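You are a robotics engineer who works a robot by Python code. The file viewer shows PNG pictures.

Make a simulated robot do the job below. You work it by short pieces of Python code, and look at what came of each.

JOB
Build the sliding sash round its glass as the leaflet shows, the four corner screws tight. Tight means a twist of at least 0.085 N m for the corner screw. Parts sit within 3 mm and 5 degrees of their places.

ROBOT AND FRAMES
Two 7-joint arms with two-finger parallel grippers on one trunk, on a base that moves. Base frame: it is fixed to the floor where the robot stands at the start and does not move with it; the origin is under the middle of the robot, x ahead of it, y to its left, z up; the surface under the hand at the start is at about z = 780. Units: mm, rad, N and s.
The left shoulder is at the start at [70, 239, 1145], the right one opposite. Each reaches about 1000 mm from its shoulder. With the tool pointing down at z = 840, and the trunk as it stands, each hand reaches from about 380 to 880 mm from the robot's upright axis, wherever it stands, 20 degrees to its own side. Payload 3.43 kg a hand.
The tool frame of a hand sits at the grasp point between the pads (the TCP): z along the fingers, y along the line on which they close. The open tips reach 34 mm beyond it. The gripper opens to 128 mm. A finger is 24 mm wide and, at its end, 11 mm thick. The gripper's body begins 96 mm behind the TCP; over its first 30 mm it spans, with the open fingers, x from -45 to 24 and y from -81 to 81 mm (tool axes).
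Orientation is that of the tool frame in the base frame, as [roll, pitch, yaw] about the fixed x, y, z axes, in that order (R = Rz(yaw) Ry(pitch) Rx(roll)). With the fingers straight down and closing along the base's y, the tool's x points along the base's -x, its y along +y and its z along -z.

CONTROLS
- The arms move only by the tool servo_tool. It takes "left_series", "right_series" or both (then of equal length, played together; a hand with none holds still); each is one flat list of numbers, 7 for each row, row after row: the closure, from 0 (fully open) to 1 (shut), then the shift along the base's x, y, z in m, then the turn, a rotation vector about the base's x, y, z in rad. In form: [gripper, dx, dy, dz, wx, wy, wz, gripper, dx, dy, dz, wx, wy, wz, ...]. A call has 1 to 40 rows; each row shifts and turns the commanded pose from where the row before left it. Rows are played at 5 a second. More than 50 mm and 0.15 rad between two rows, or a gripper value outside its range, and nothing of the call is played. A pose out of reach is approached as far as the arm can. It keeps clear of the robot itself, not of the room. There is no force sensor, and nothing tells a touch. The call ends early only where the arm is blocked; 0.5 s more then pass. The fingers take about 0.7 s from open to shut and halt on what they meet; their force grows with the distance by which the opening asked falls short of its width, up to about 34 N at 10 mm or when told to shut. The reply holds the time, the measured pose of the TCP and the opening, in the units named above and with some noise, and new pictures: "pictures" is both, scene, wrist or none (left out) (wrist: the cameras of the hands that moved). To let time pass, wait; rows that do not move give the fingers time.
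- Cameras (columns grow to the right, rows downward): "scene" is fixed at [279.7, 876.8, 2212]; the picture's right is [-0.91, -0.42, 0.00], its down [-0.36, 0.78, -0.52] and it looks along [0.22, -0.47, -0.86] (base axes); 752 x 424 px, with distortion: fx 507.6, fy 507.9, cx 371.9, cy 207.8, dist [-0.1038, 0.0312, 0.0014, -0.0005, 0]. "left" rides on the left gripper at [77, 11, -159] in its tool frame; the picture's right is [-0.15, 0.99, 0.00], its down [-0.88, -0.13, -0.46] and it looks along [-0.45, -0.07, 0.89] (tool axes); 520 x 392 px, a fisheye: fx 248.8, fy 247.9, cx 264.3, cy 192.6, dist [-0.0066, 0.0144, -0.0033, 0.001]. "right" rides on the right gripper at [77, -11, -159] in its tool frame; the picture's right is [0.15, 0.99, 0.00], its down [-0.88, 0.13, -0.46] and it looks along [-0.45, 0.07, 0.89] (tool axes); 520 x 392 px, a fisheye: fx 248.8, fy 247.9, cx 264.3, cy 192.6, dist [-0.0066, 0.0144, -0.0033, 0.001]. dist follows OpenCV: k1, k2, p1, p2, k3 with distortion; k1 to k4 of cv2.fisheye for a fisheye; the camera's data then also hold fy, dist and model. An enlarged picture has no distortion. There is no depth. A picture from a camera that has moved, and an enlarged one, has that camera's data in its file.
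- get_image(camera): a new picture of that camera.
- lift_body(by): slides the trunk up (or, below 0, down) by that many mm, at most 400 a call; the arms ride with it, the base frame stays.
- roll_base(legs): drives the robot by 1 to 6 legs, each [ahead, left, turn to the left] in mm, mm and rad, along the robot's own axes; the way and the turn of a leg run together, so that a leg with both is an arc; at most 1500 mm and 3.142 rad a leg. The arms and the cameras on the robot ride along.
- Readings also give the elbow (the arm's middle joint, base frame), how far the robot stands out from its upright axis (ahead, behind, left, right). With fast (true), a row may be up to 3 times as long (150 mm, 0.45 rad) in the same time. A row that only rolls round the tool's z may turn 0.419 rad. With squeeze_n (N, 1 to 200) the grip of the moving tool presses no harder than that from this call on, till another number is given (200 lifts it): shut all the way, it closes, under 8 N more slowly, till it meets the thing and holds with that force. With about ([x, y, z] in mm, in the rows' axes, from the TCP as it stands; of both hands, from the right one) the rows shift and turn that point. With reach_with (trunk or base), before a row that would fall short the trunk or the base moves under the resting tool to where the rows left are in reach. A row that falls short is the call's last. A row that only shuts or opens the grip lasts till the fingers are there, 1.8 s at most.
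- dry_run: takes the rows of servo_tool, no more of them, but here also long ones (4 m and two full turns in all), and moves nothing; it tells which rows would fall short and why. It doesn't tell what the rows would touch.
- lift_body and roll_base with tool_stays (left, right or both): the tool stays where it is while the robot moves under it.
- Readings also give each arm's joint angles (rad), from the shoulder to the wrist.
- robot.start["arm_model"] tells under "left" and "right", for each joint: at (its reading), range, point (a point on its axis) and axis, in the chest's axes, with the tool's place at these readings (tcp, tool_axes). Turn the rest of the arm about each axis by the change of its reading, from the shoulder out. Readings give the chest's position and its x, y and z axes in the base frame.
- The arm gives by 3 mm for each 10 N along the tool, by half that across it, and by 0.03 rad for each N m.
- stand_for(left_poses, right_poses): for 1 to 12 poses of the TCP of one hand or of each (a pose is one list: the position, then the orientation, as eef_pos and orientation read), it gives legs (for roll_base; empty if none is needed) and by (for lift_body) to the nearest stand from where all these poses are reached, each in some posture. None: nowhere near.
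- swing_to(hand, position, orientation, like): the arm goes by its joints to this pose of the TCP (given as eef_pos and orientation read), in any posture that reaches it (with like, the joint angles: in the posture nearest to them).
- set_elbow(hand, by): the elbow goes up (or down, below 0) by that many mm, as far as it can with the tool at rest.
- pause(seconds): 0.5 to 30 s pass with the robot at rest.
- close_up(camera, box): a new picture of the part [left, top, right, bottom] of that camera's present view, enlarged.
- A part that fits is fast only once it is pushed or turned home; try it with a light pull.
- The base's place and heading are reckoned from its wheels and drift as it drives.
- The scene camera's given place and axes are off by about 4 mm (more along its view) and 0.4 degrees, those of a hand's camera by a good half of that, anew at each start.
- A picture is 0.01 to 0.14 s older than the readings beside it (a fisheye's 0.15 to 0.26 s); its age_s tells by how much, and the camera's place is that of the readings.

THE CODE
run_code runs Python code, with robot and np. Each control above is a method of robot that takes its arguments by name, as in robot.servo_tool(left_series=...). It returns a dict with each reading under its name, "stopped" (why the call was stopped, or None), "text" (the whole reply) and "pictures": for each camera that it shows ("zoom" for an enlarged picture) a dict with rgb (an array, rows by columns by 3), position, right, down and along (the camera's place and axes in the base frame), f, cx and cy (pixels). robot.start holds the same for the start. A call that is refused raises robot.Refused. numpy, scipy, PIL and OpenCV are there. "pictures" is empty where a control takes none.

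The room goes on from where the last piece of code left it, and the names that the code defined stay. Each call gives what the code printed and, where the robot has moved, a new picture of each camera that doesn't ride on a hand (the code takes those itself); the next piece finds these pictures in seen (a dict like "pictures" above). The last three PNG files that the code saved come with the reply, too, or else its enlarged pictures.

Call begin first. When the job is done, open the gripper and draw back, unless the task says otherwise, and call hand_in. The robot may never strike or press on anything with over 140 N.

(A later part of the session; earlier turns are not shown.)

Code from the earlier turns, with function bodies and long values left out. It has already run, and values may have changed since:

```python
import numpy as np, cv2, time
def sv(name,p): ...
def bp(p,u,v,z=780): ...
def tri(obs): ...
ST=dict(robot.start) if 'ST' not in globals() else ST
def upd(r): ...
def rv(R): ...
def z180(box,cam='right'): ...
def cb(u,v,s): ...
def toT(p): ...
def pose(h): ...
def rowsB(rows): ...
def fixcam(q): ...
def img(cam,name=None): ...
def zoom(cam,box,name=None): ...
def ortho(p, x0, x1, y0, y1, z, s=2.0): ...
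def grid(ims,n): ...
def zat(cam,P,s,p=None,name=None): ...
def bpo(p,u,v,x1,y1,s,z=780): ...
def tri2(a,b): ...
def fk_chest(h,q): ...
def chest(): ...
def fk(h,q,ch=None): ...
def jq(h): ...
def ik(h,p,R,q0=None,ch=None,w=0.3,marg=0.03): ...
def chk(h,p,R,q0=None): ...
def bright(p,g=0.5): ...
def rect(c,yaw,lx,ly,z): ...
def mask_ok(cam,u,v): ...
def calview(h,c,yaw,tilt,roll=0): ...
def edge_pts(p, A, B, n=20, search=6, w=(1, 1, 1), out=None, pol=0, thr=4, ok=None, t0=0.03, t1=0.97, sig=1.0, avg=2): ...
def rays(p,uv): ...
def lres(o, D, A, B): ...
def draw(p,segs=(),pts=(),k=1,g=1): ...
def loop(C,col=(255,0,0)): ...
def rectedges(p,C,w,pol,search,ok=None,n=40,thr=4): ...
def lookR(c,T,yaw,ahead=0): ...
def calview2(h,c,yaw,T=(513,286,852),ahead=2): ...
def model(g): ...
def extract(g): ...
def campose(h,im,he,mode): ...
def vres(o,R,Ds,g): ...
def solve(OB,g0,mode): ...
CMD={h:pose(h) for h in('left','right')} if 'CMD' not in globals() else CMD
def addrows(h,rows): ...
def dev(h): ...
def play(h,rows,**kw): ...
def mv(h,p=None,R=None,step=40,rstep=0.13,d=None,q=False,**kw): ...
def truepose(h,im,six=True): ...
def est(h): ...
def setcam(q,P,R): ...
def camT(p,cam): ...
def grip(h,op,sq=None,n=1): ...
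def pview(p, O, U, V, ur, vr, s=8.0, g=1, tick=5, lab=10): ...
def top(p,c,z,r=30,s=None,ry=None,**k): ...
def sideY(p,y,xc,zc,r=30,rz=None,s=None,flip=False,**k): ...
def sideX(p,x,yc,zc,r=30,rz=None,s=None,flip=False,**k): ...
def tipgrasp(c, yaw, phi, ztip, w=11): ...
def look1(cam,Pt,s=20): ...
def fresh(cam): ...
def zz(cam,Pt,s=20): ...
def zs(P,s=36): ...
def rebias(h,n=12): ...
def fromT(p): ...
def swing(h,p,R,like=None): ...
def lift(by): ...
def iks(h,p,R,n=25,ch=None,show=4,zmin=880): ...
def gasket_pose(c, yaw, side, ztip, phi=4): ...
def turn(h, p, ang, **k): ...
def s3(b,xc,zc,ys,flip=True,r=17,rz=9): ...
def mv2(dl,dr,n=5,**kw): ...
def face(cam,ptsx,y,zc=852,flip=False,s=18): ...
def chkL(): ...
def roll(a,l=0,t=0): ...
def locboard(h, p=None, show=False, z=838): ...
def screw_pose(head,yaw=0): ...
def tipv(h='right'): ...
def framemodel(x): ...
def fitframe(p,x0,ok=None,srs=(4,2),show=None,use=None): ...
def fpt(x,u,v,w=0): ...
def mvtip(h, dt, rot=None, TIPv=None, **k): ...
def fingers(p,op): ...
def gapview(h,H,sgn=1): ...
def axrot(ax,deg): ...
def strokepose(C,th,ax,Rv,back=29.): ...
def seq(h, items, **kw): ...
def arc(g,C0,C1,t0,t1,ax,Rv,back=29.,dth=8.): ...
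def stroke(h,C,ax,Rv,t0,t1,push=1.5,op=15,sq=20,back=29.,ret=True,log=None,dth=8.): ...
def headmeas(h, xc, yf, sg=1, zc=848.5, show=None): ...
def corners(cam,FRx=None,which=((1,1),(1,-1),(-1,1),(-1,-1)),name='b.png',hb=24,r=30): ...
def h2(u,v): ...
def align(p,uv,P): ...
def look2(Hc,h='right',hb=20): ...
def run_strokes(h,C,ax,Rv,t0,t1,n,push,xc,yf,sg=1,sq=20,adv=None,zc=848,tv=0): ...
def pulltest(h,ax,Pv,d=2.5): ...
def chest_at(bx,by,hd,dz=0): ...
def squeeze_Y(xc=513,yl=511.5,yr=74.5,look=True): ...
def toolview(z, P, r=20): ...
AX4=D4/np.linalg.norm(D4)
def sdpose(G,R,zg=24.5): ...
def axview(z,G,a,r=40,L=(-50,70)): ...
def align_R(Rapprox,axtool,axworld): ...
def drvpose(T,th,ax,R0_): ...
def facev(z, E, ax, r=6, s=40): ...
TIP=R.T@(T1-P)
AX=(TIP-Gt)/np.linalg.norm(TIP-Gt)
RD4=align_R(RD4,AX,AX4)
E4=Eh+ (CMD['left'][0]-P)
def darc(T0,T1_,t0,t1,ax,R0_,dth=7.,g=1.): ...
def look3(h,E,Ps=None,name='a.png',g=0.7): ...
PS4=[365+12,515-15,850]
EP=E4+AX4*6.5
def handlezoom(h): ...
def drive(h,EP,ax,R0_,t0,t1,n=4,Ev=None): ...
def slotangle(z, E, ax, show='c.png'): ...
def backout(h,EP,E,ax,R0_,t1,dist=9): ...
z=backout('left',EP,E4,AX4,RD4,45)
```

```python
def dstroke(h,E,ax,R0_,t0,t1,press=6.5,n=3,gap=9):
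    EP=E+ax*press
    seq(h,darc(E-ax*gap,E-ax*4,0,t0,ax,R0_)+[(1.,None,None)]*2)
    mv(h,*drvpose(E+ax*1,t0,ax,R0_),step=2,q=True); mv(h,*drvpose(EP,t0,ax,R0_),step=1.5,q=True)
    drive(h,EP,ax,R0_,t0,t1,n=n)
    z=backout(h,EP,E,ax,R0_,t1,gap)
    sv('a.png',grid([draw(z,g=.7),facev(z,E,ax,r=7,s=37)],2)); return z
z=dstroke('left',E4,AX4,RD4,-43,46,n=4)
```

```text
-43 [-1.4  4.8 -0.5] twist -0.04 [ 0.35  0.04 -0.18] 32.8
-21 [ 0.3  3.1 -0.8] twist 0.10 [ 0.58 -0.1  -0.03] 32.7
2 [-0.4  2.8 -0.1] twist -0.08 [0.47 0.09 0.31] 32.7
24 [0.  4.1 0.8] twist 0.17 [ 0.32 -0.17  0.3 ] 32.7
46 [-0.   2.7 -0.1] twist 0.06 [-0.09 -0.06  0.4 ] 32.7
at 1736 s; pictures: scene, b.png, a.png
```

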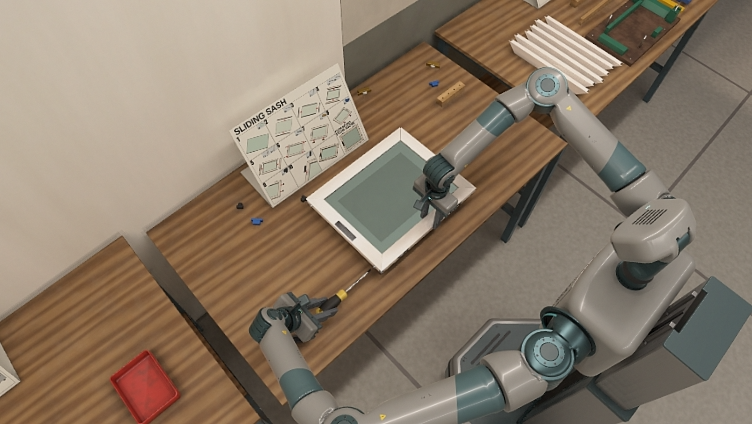

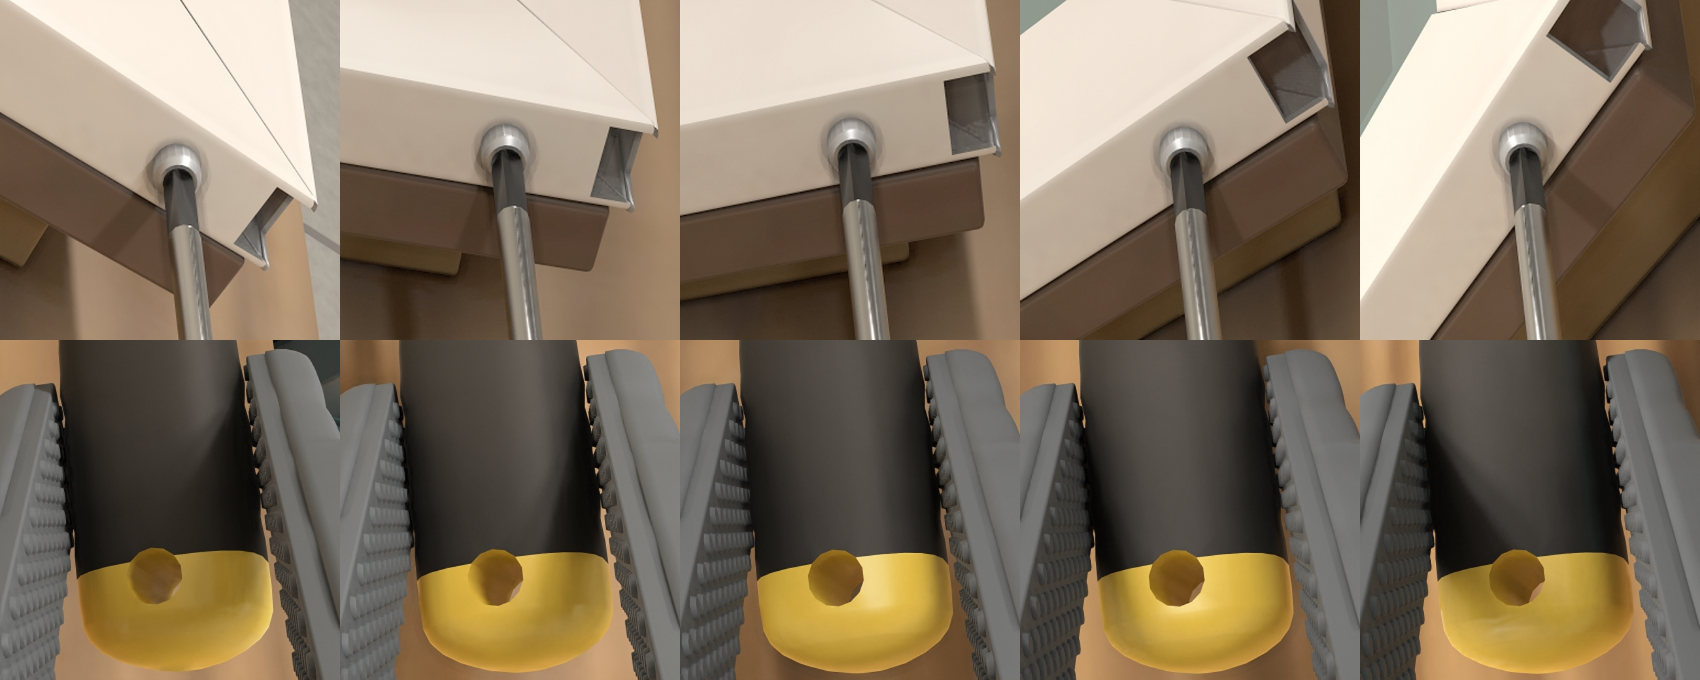

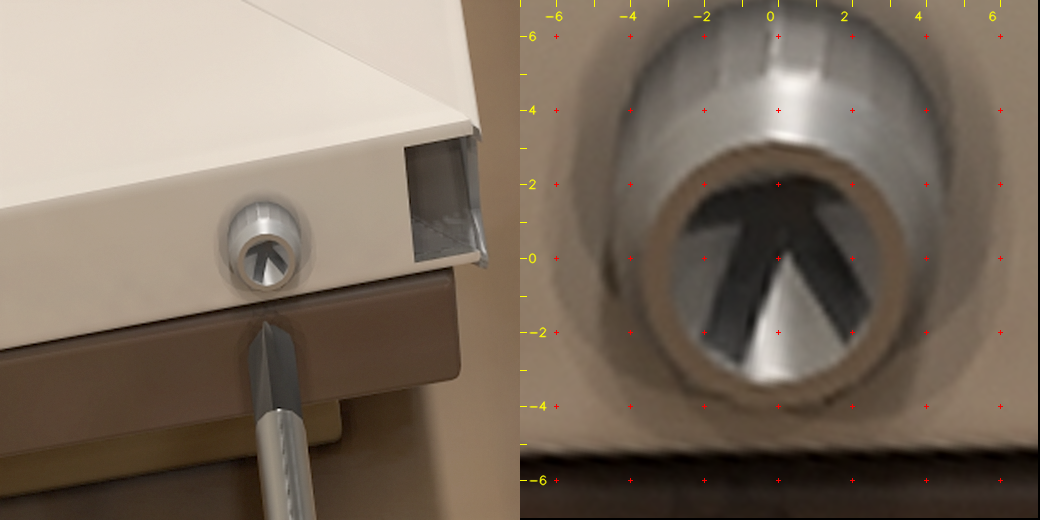

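```python
z=dstroke('left',E4,AX4,RD4,-43,46,n=4)
```

```text
-43 [1.5 3.3 0.5] twist 0.25 [-0.14 -0.26 -0.35] 32.5
-21 [-1.   2.   0.4] twist -0.06 [ 0.34  0.07 -0.09] 32.8
2 [-1.   2.6 -0.1] twist 0.17 [ 0.24 -0.17  0.14] 32.5
24 [ 0.   2.5 -0.4] twist 0.07 [ 0.17 -0.07 -0.02] 32.5
46 [-0.3  2.2  0.9] twist 0.25 [-0.07 -0.25  0.19] 32.5
at 1756 s; pictures: scene, b.png, a.png
```

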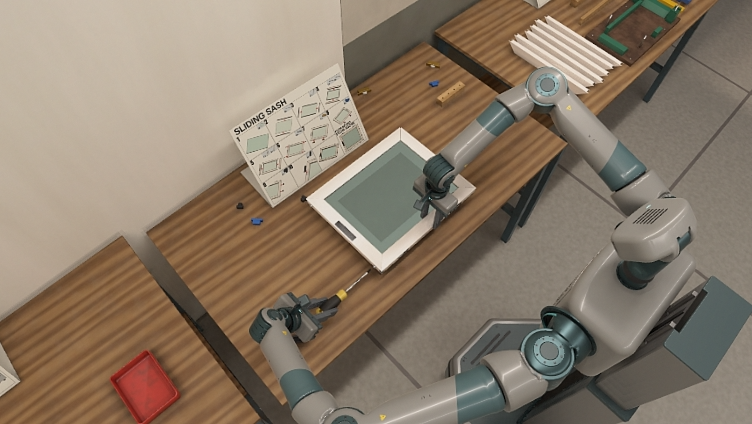

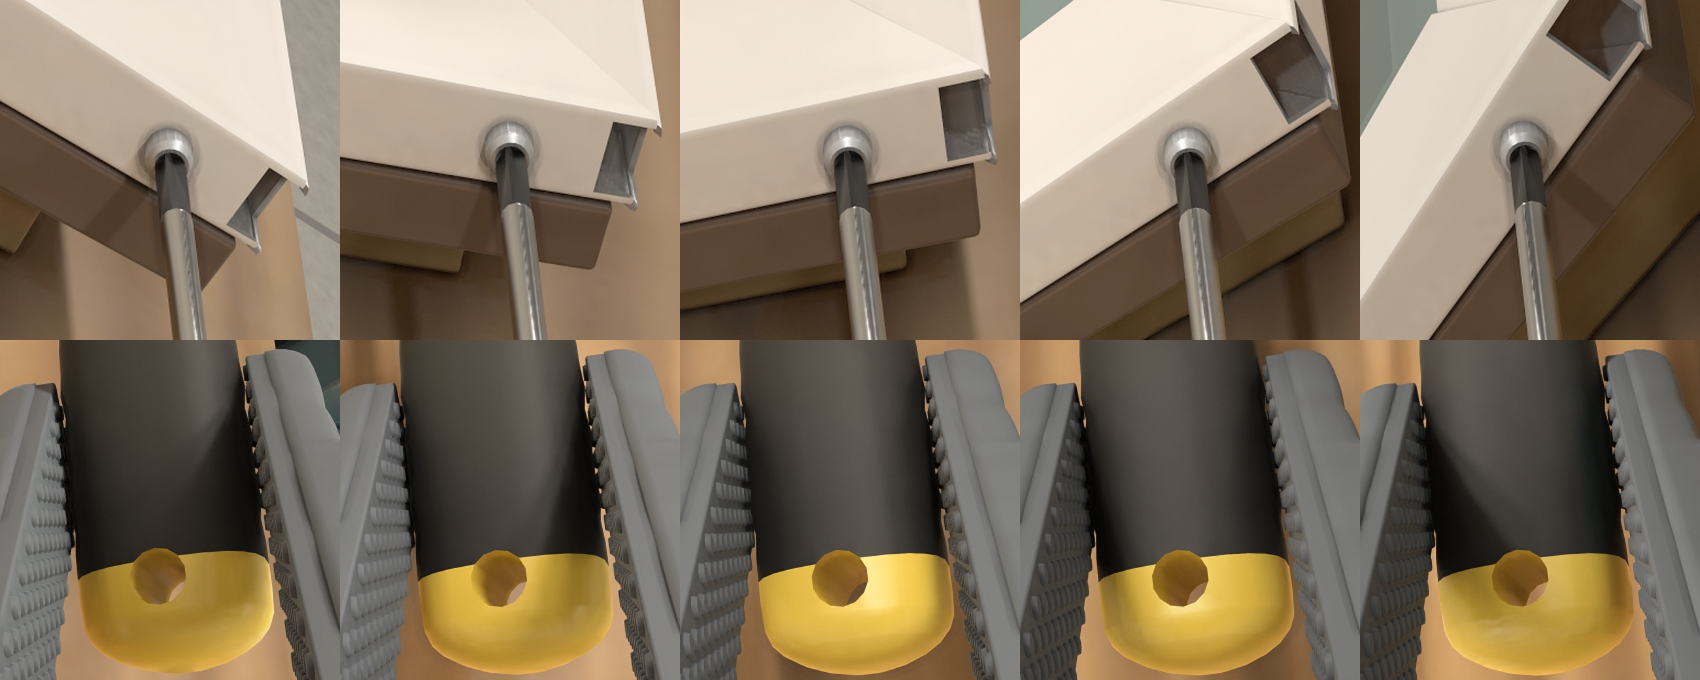

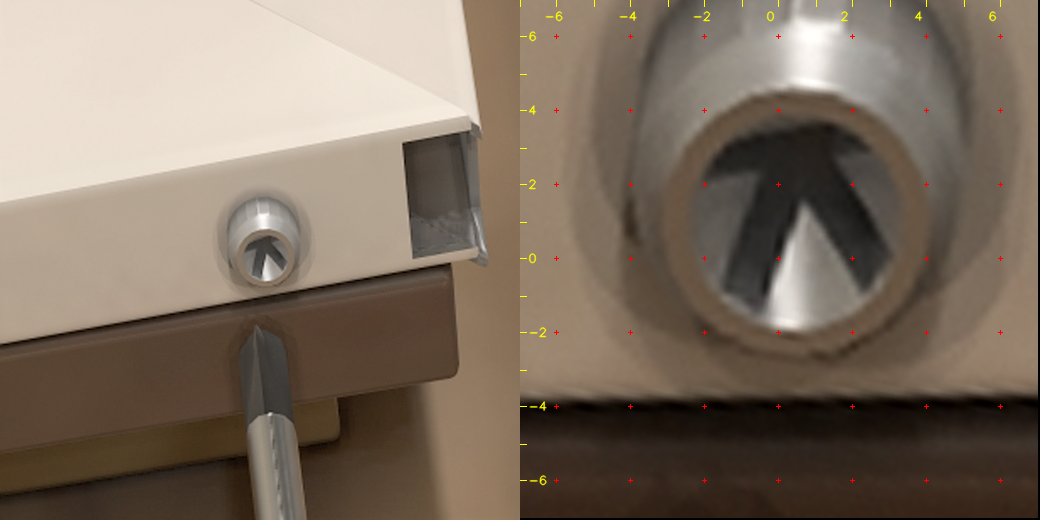

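```python
E4=E4+AX4*1.2
z=dstroke('left',E4,AX4,RD4,-43,46,n=4)
```

```text
-43 [-0.4  3.9 -0.9] twist -0.06 [ 0.    0.06 -0.18] 32.4
-21 [-0.7  2.9  0.6] twist -0.27 [ 0.4   0.27 -0.12] 32.4
2 [-1.1  4.6  1.8] twist -0.13 [0.19 0.13 0.05] 32.4
24 [-0.2  2.6  0.6] twist -0.13 [-0.    0.13  0.4 ] 32.3
46 [-1.1  2.8 -0.5] twist 0.17 [-0.29 -0.17  0.22] 32.3
at 1776 s; pictures: scene, b.png, a.png
```

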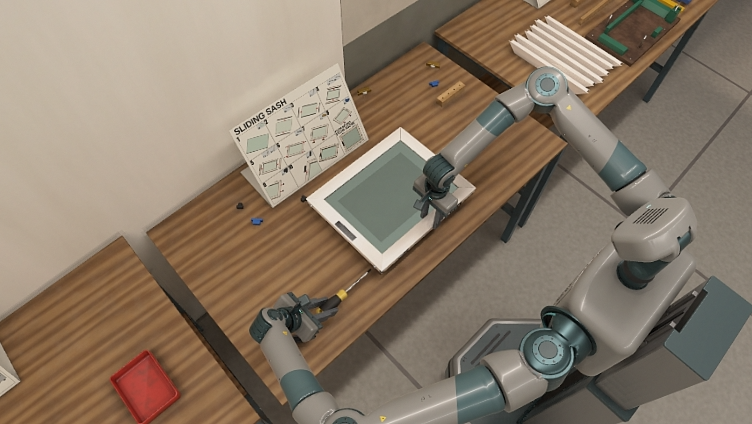

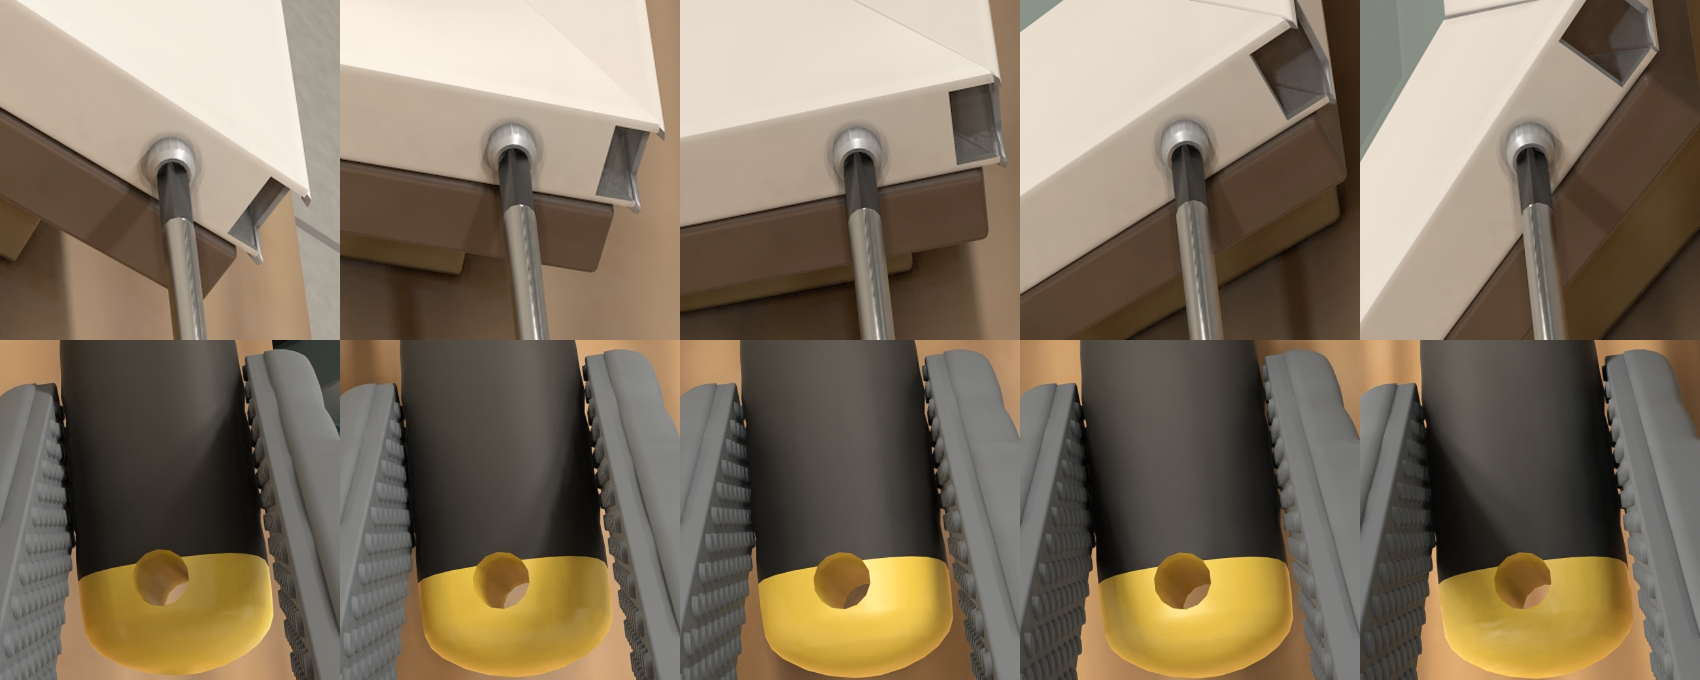

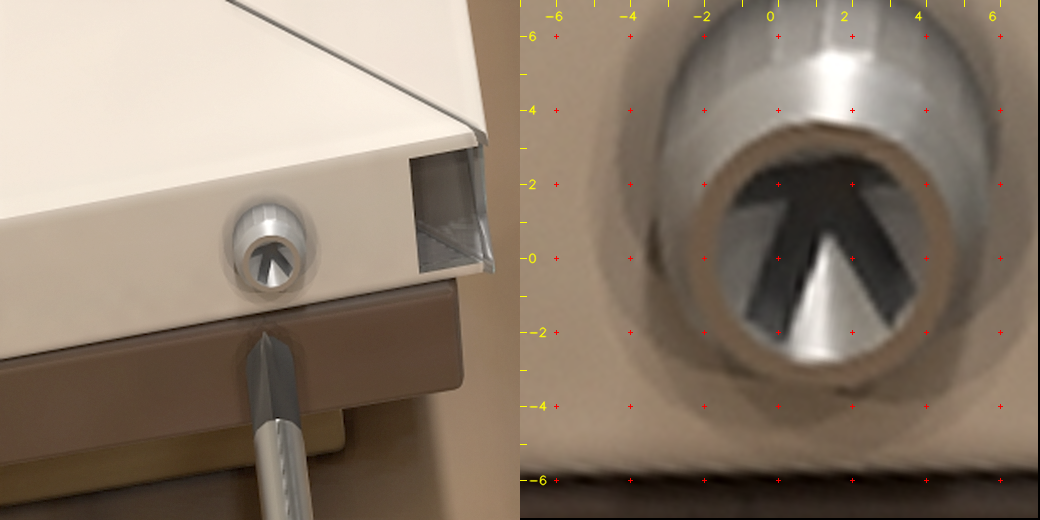

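```python
z1=zz('left',[358,490,855],26); S0=img('scene'); z2=zs([365+12,495-15,850],13)
z3=zz('right',[360,400,857],60)
sv('a.png',draw(z1,k=2)); sv('b.png',draw(z2,k=2)); sv('c.png',grid([zs([660+12,490-15,850],13),zs([660+12,100-15,850],13),zs([360+12,100-15,850],13)],2)); upd(robot.pause(seconds=0.5)); print(dev('right'))
```

```text
(array([ 0.271, -2.222,  1.6  ]), array([-0.229, -0.036,  0.077]))
at 1776 s; pictures: scene, a.png, b.png, c.png
```

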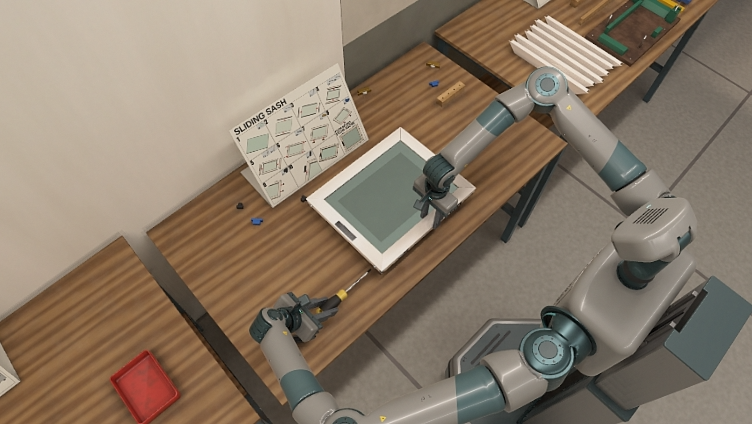

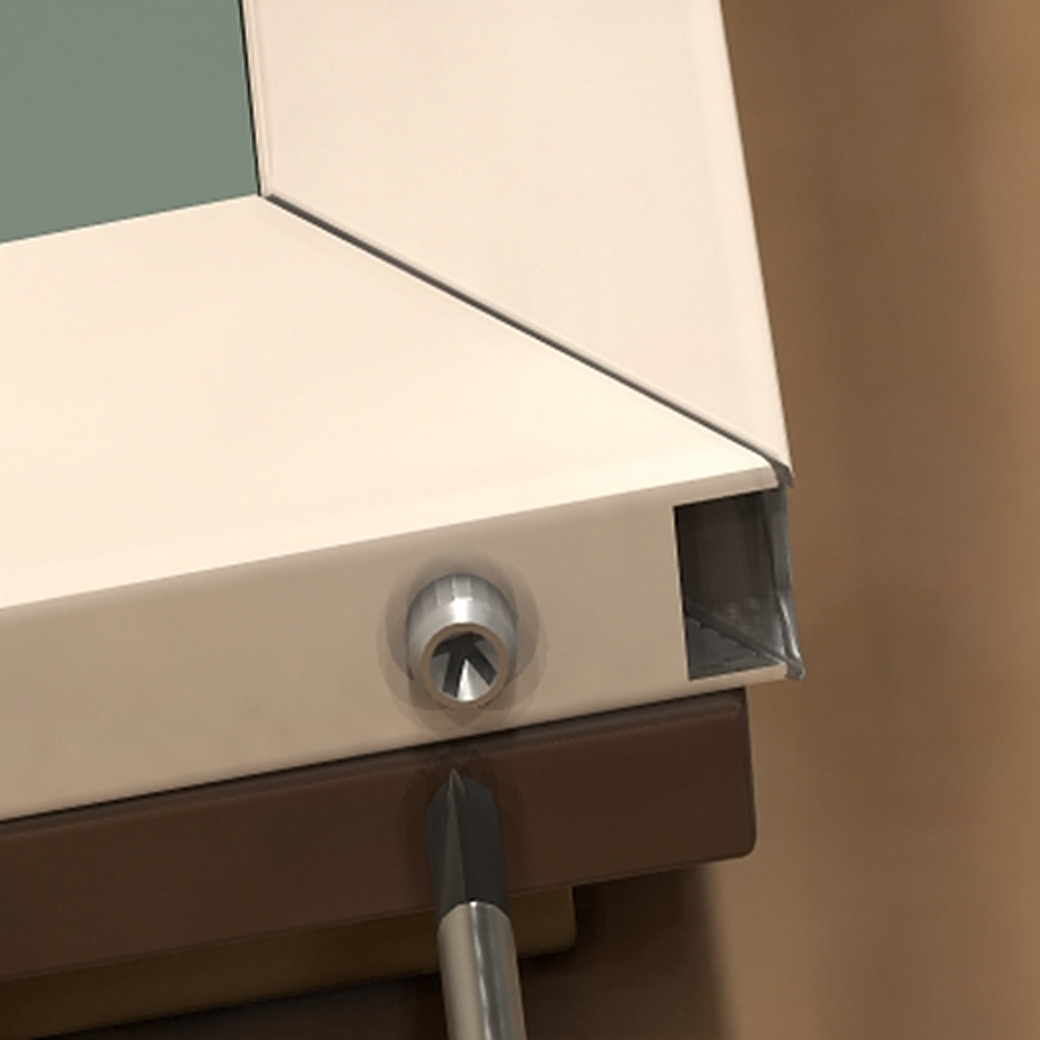

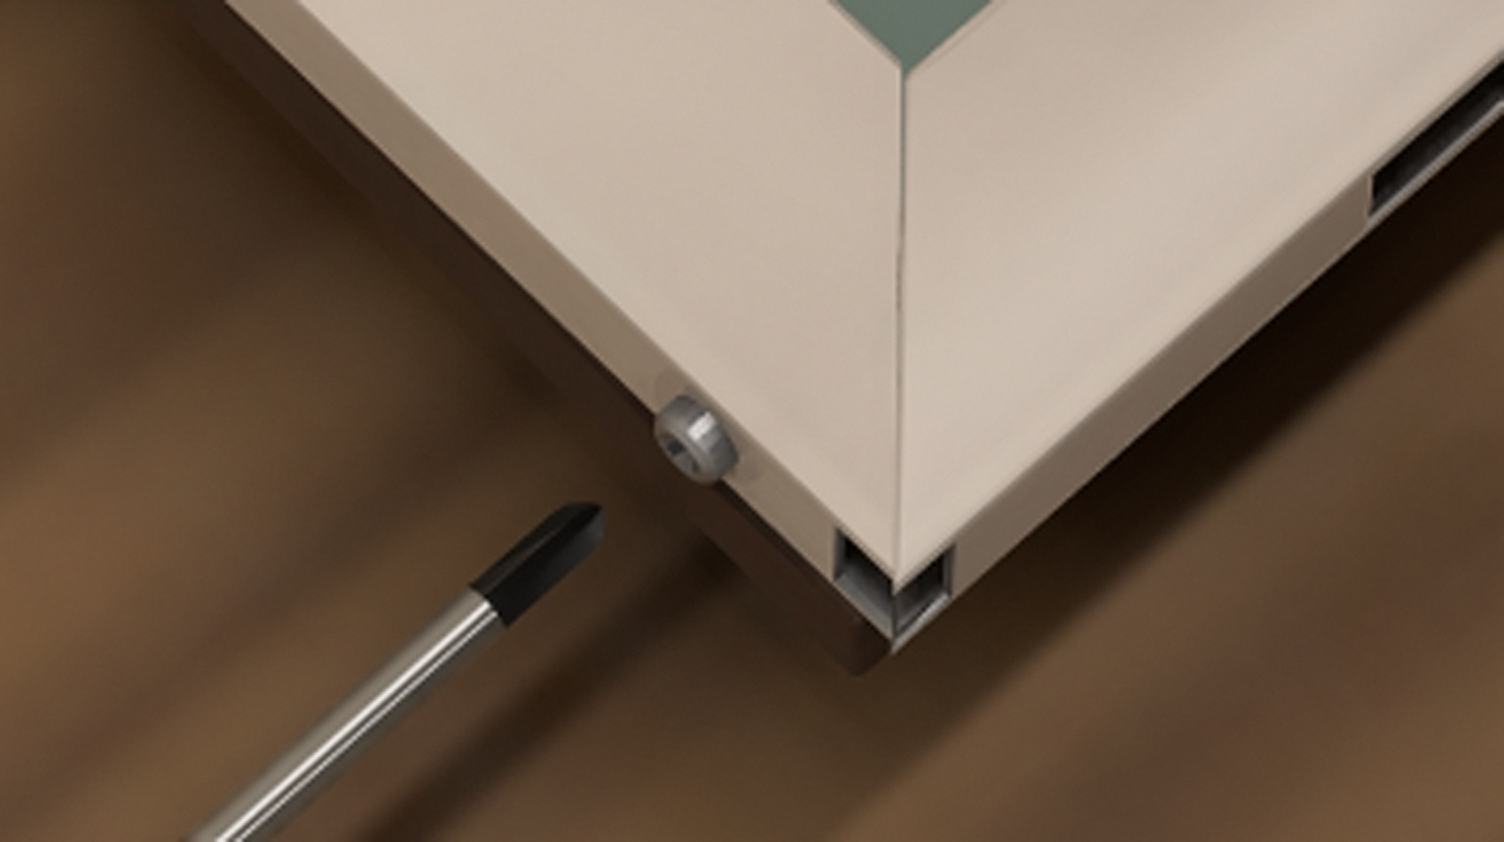

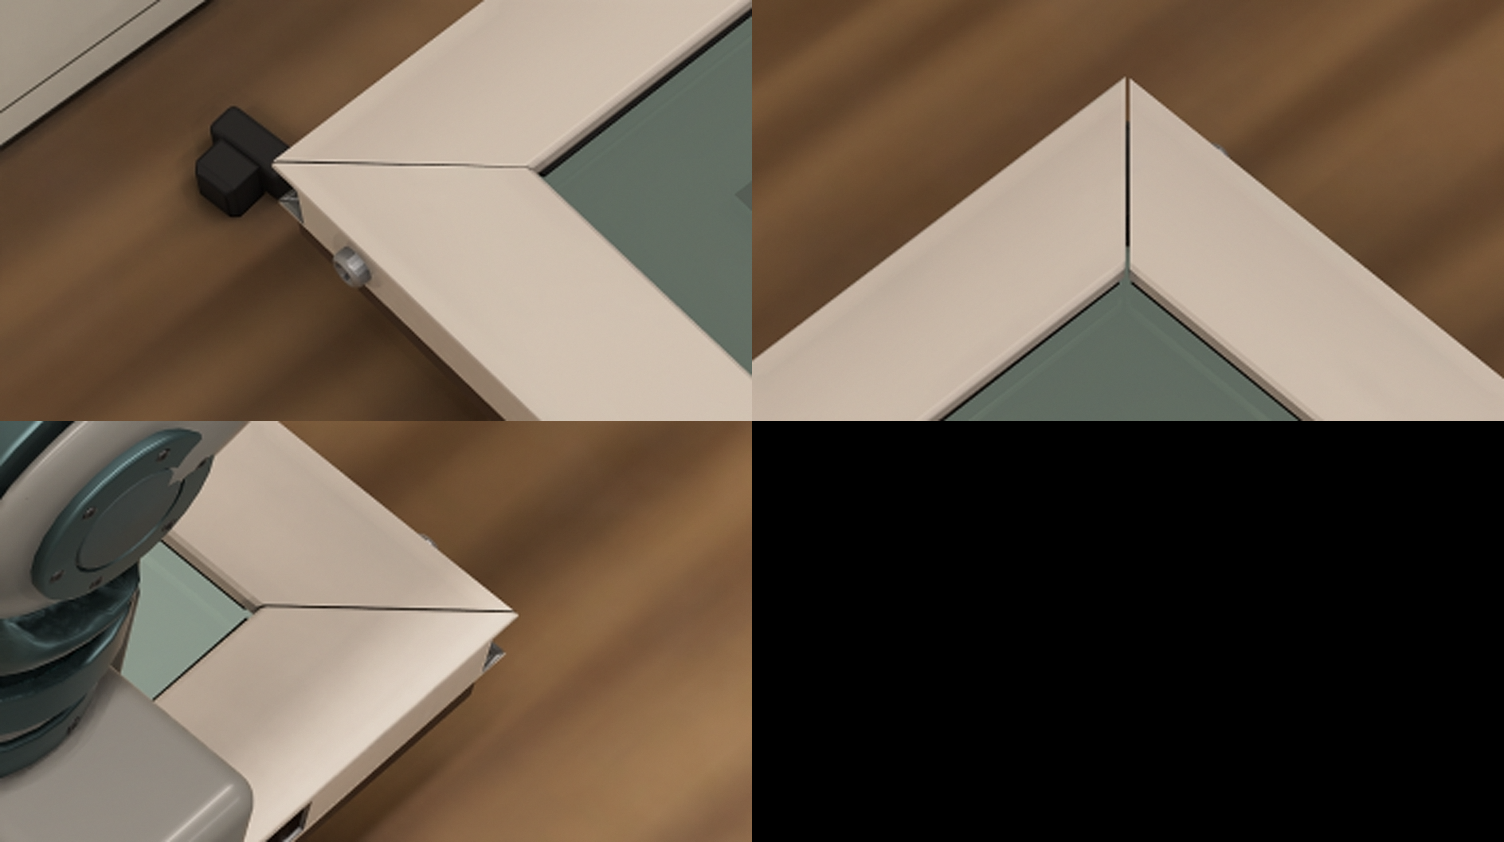

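```python
E4=E4+AX4*0.8+[-0.6,0,0]
z=dstroke('left',E4,AX4,RD4,-43,46,n=4)
```

```text
-43 [-0.2  5.2  1.3] twist 0.02 [ 0.25 -0.02 -0.18] 32.0
-21 [-0.6  3.8  0.9] twist -0.03 [ 0.54  0.03 -0.08] 31.8
2 [-0.1  3.7  0. ] twist -0.12 [ 0.47  0.13 -0.01] 31.9
24 [-1.7  3.2 -0.9] twist -0.17 [0.31 0.17 0.06] 31.9
46 [-0.5  3.7 -1.3] twist 0.03 [ 0.06 -0.03  0.23] 31.9
at 1796 s; pictures: scene, b.png, a.png
```

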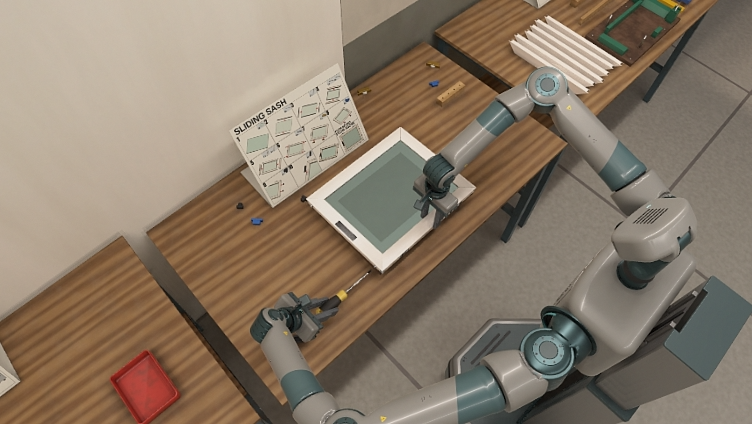

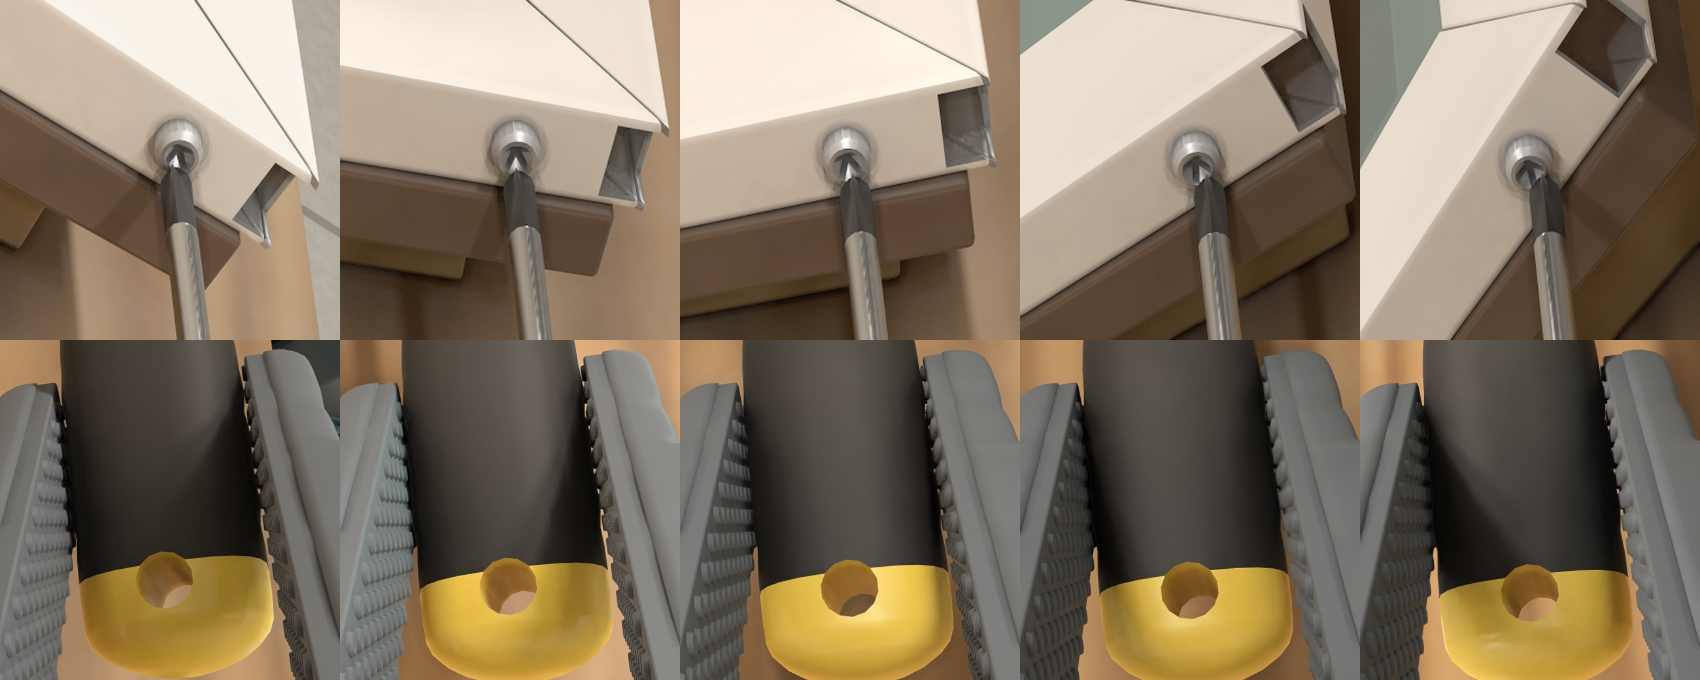

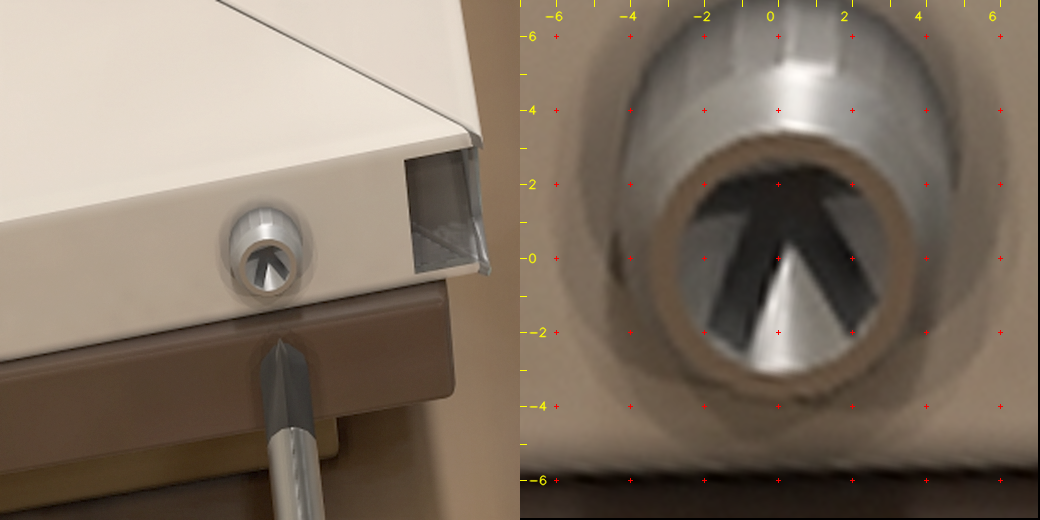

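```python
grip('left',0,sq=30); robot.pause(seconds=0.6)
def meas2(h,E,Ps,hb=12,hs=9):
    global zH,zS
    t,a=tipv(h); zH=zz(h,(np.array(E)+t)/2-a*5,hb); zS=zs(Ps,hs)
    sv('a.png',draw(zH,k=2,g=.7)); sv('b.png',draw(zS,k=2,g=.7)); print('model tip',t.round(1))
meas2('left',E4,PS4)
```

```text
left opening 31.5
model tip [367.3 514.9 848.6]
at 1797 s; pictures: scene, a.png, b.png
```

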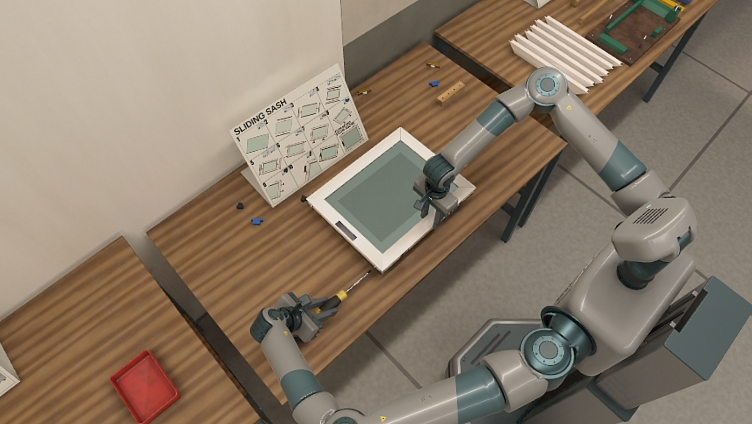

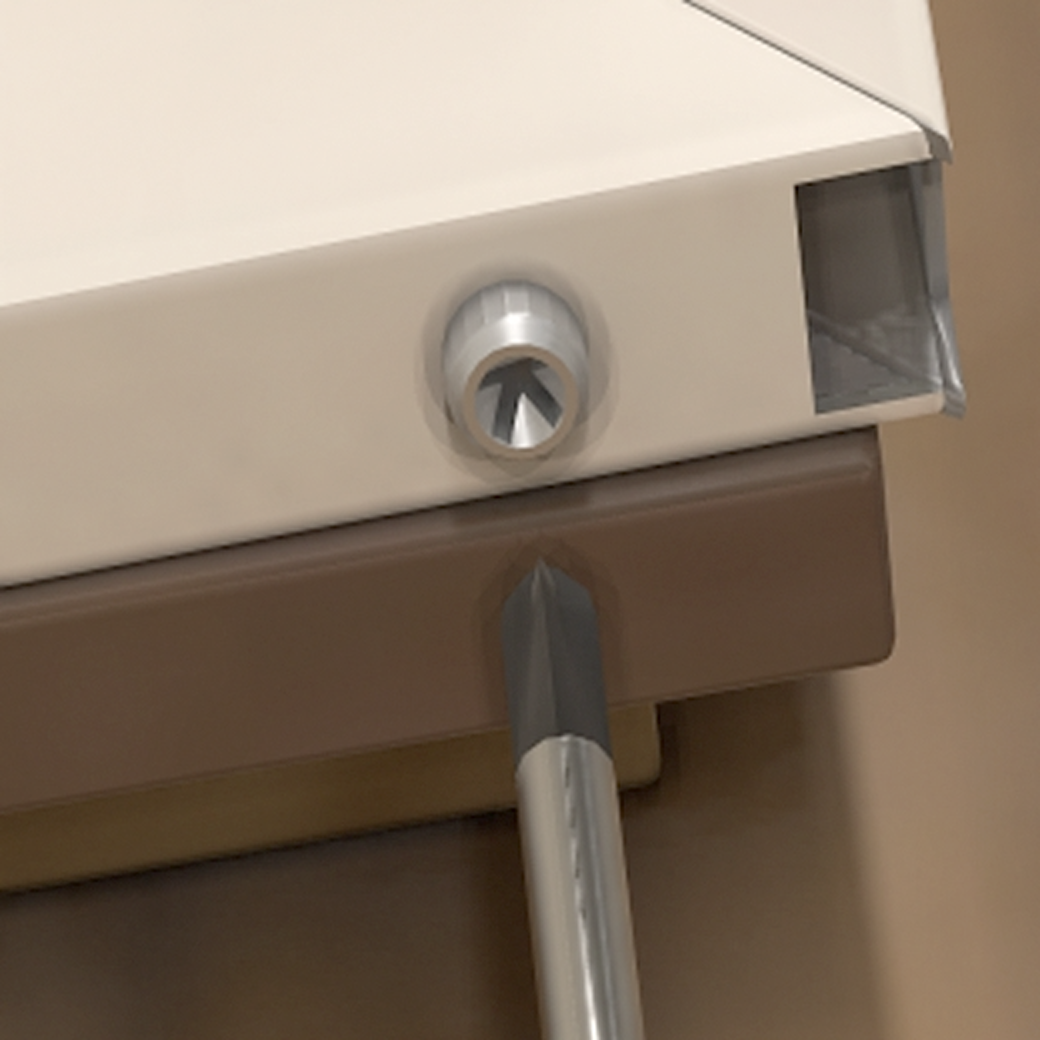

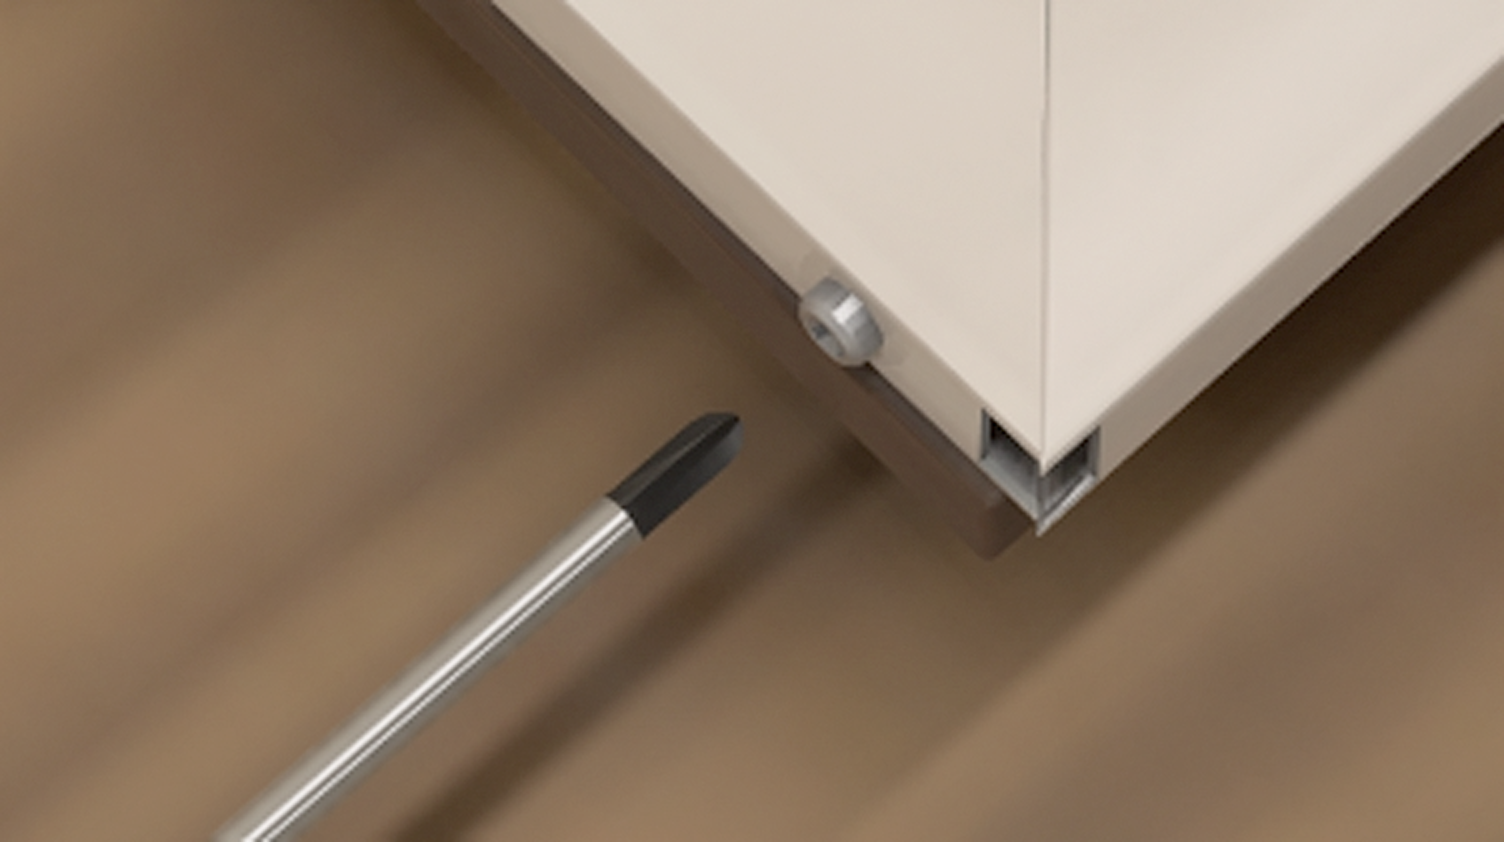

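```python
def retip(h,eH,tH,eS,tS,ax,R0_,zc=848.,L=165):
    global TIP,AX
    Eh=bp(zH,*h2(*eH),zc); z2=align(zS,h2(*eS),Eh); T1,e1=tri([(zH,*h2(*tH)),(z2,*h2(*tS))])
    P,R=zH['tool']; Gt=TIP-AX*L; old=TIP.copy(); TIP=R.T@(T1-P); AX=(TIP-Gt)/np.linalg.norm(TIP-Gt)
    print('head',Eh.round(1),'head-tip',(Eh-T1).round(1),e1,'TIP change',(TIP-old).round(1))
    pc,Rc=CMD[h]; Ecmd=pc+Rc@TIP+(Eh-T1)
    return Ecmd,align_R(R0_,AX,ax)
E4,RD4=retip('left',(520,402),(543,571),(824,338),(735,420),AX4,RD4); print(E4)
def enter(h,E,ax,R0_,t0,press=6.5,gap=9,Ps=None):
    mv(h,*drvpose(E-ax*gap,0,ax,R0_),q=True)
    seq(h,darc(E-ax*gap,E-ax*4,0,t0,ax,R0_)+[(1.,None,None)]*2)
    mv(h,*drvpose(E+ax*1,t0,ax,R0_),step=2,q=True); mv(h,*drvpose(E+ax*3.5,t0,ax,R0_),step=1.5,q=True); robot.pause(seconds=0.5)
    return look3(h,E,Ps)
enter('left',E4,AX4,RD4,-44,Ps=PS4);
```

```text
head [366.6 505.3 848. ] head-tip [  0.2 -12.5   0.8] [0.07, 0.07] TIP change [-3.   0.9 -0.9]
[366.187 505.278 847.472]
tip [365.6 502.8 848. ] dev [-0.8  1.7 -0.2] [-0.28 -0.25 -0.07]
at 1803 s; pictures: scene, a.png
```

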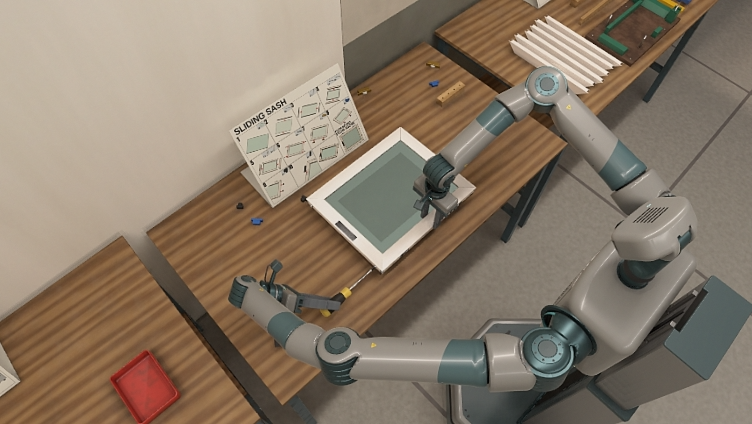

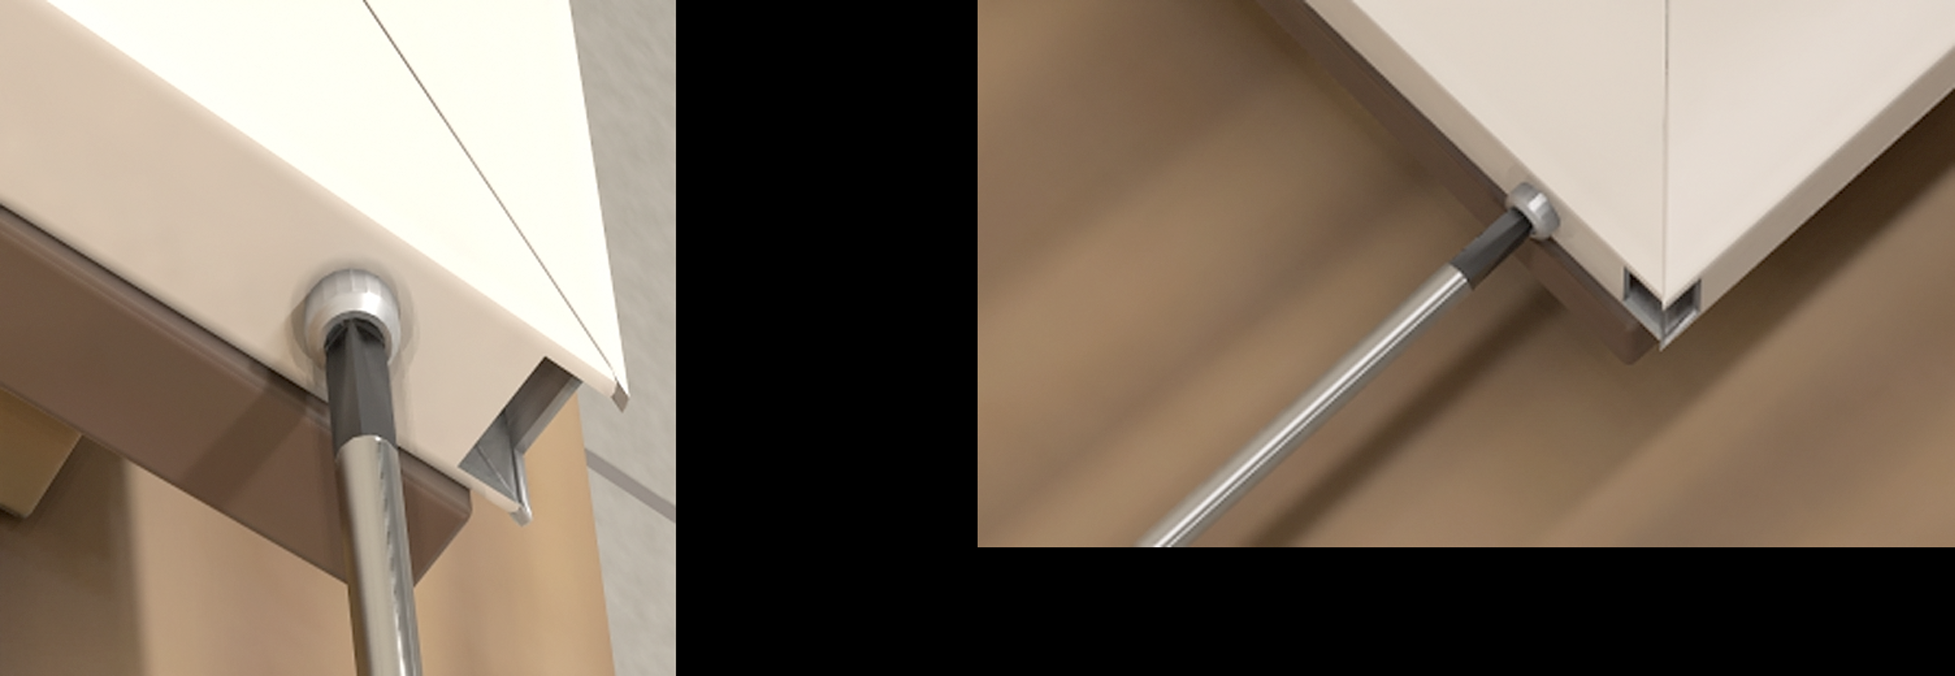

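```python
def turn_stroke(h,E,ax,R0_,t0,t1,press=6.0,n=4,sq=12,gap=9):
    EP=E+ax*press
    mv(h,*drvpose(EP,t0,ax,R0_),step=1.5,q=True); grip(h,0,sq=sq)
    drive(h,EP,ax,R0_,t0,t1,n=n)
    mv(h,*drvpose(E+ax*3,t1,ax,R0_),q=True); grip(h,0,sq=30)
    z=backout(h,EP,E,ax,R0_,t1,gap)
    sv('a.png',grid([draw(z,g=.7),facev(z,E,ax,r=7,s=37)],2)); return z
z=turn_stroke('left',E4,AX4,RD4,-44,47)
```

```text
left opening 31.2
-44 [-1.   3.7  2. ] twist 0.04 [ 0.06 -0.04  0.1 ] 31.2
-21 [-1.3  4.3 -0. ] twist -0.15 [0.25 0.15 0.08] 31.5
2 [-1.1  4.   0.9] twist 0.03 [ 0.15 -0.03  0.19] 31.0
24 [-0.2  3.5  0.2] twist -0.11 [0.24 0.11 0.3 ] 31.0
47 [-1.7  3.1  0.1] twist 0.11 [-0.08 -0.11  0.5 ] 31.0
left opening 31.0
at 1820 s; pictures: scene, b.png, a.png
```

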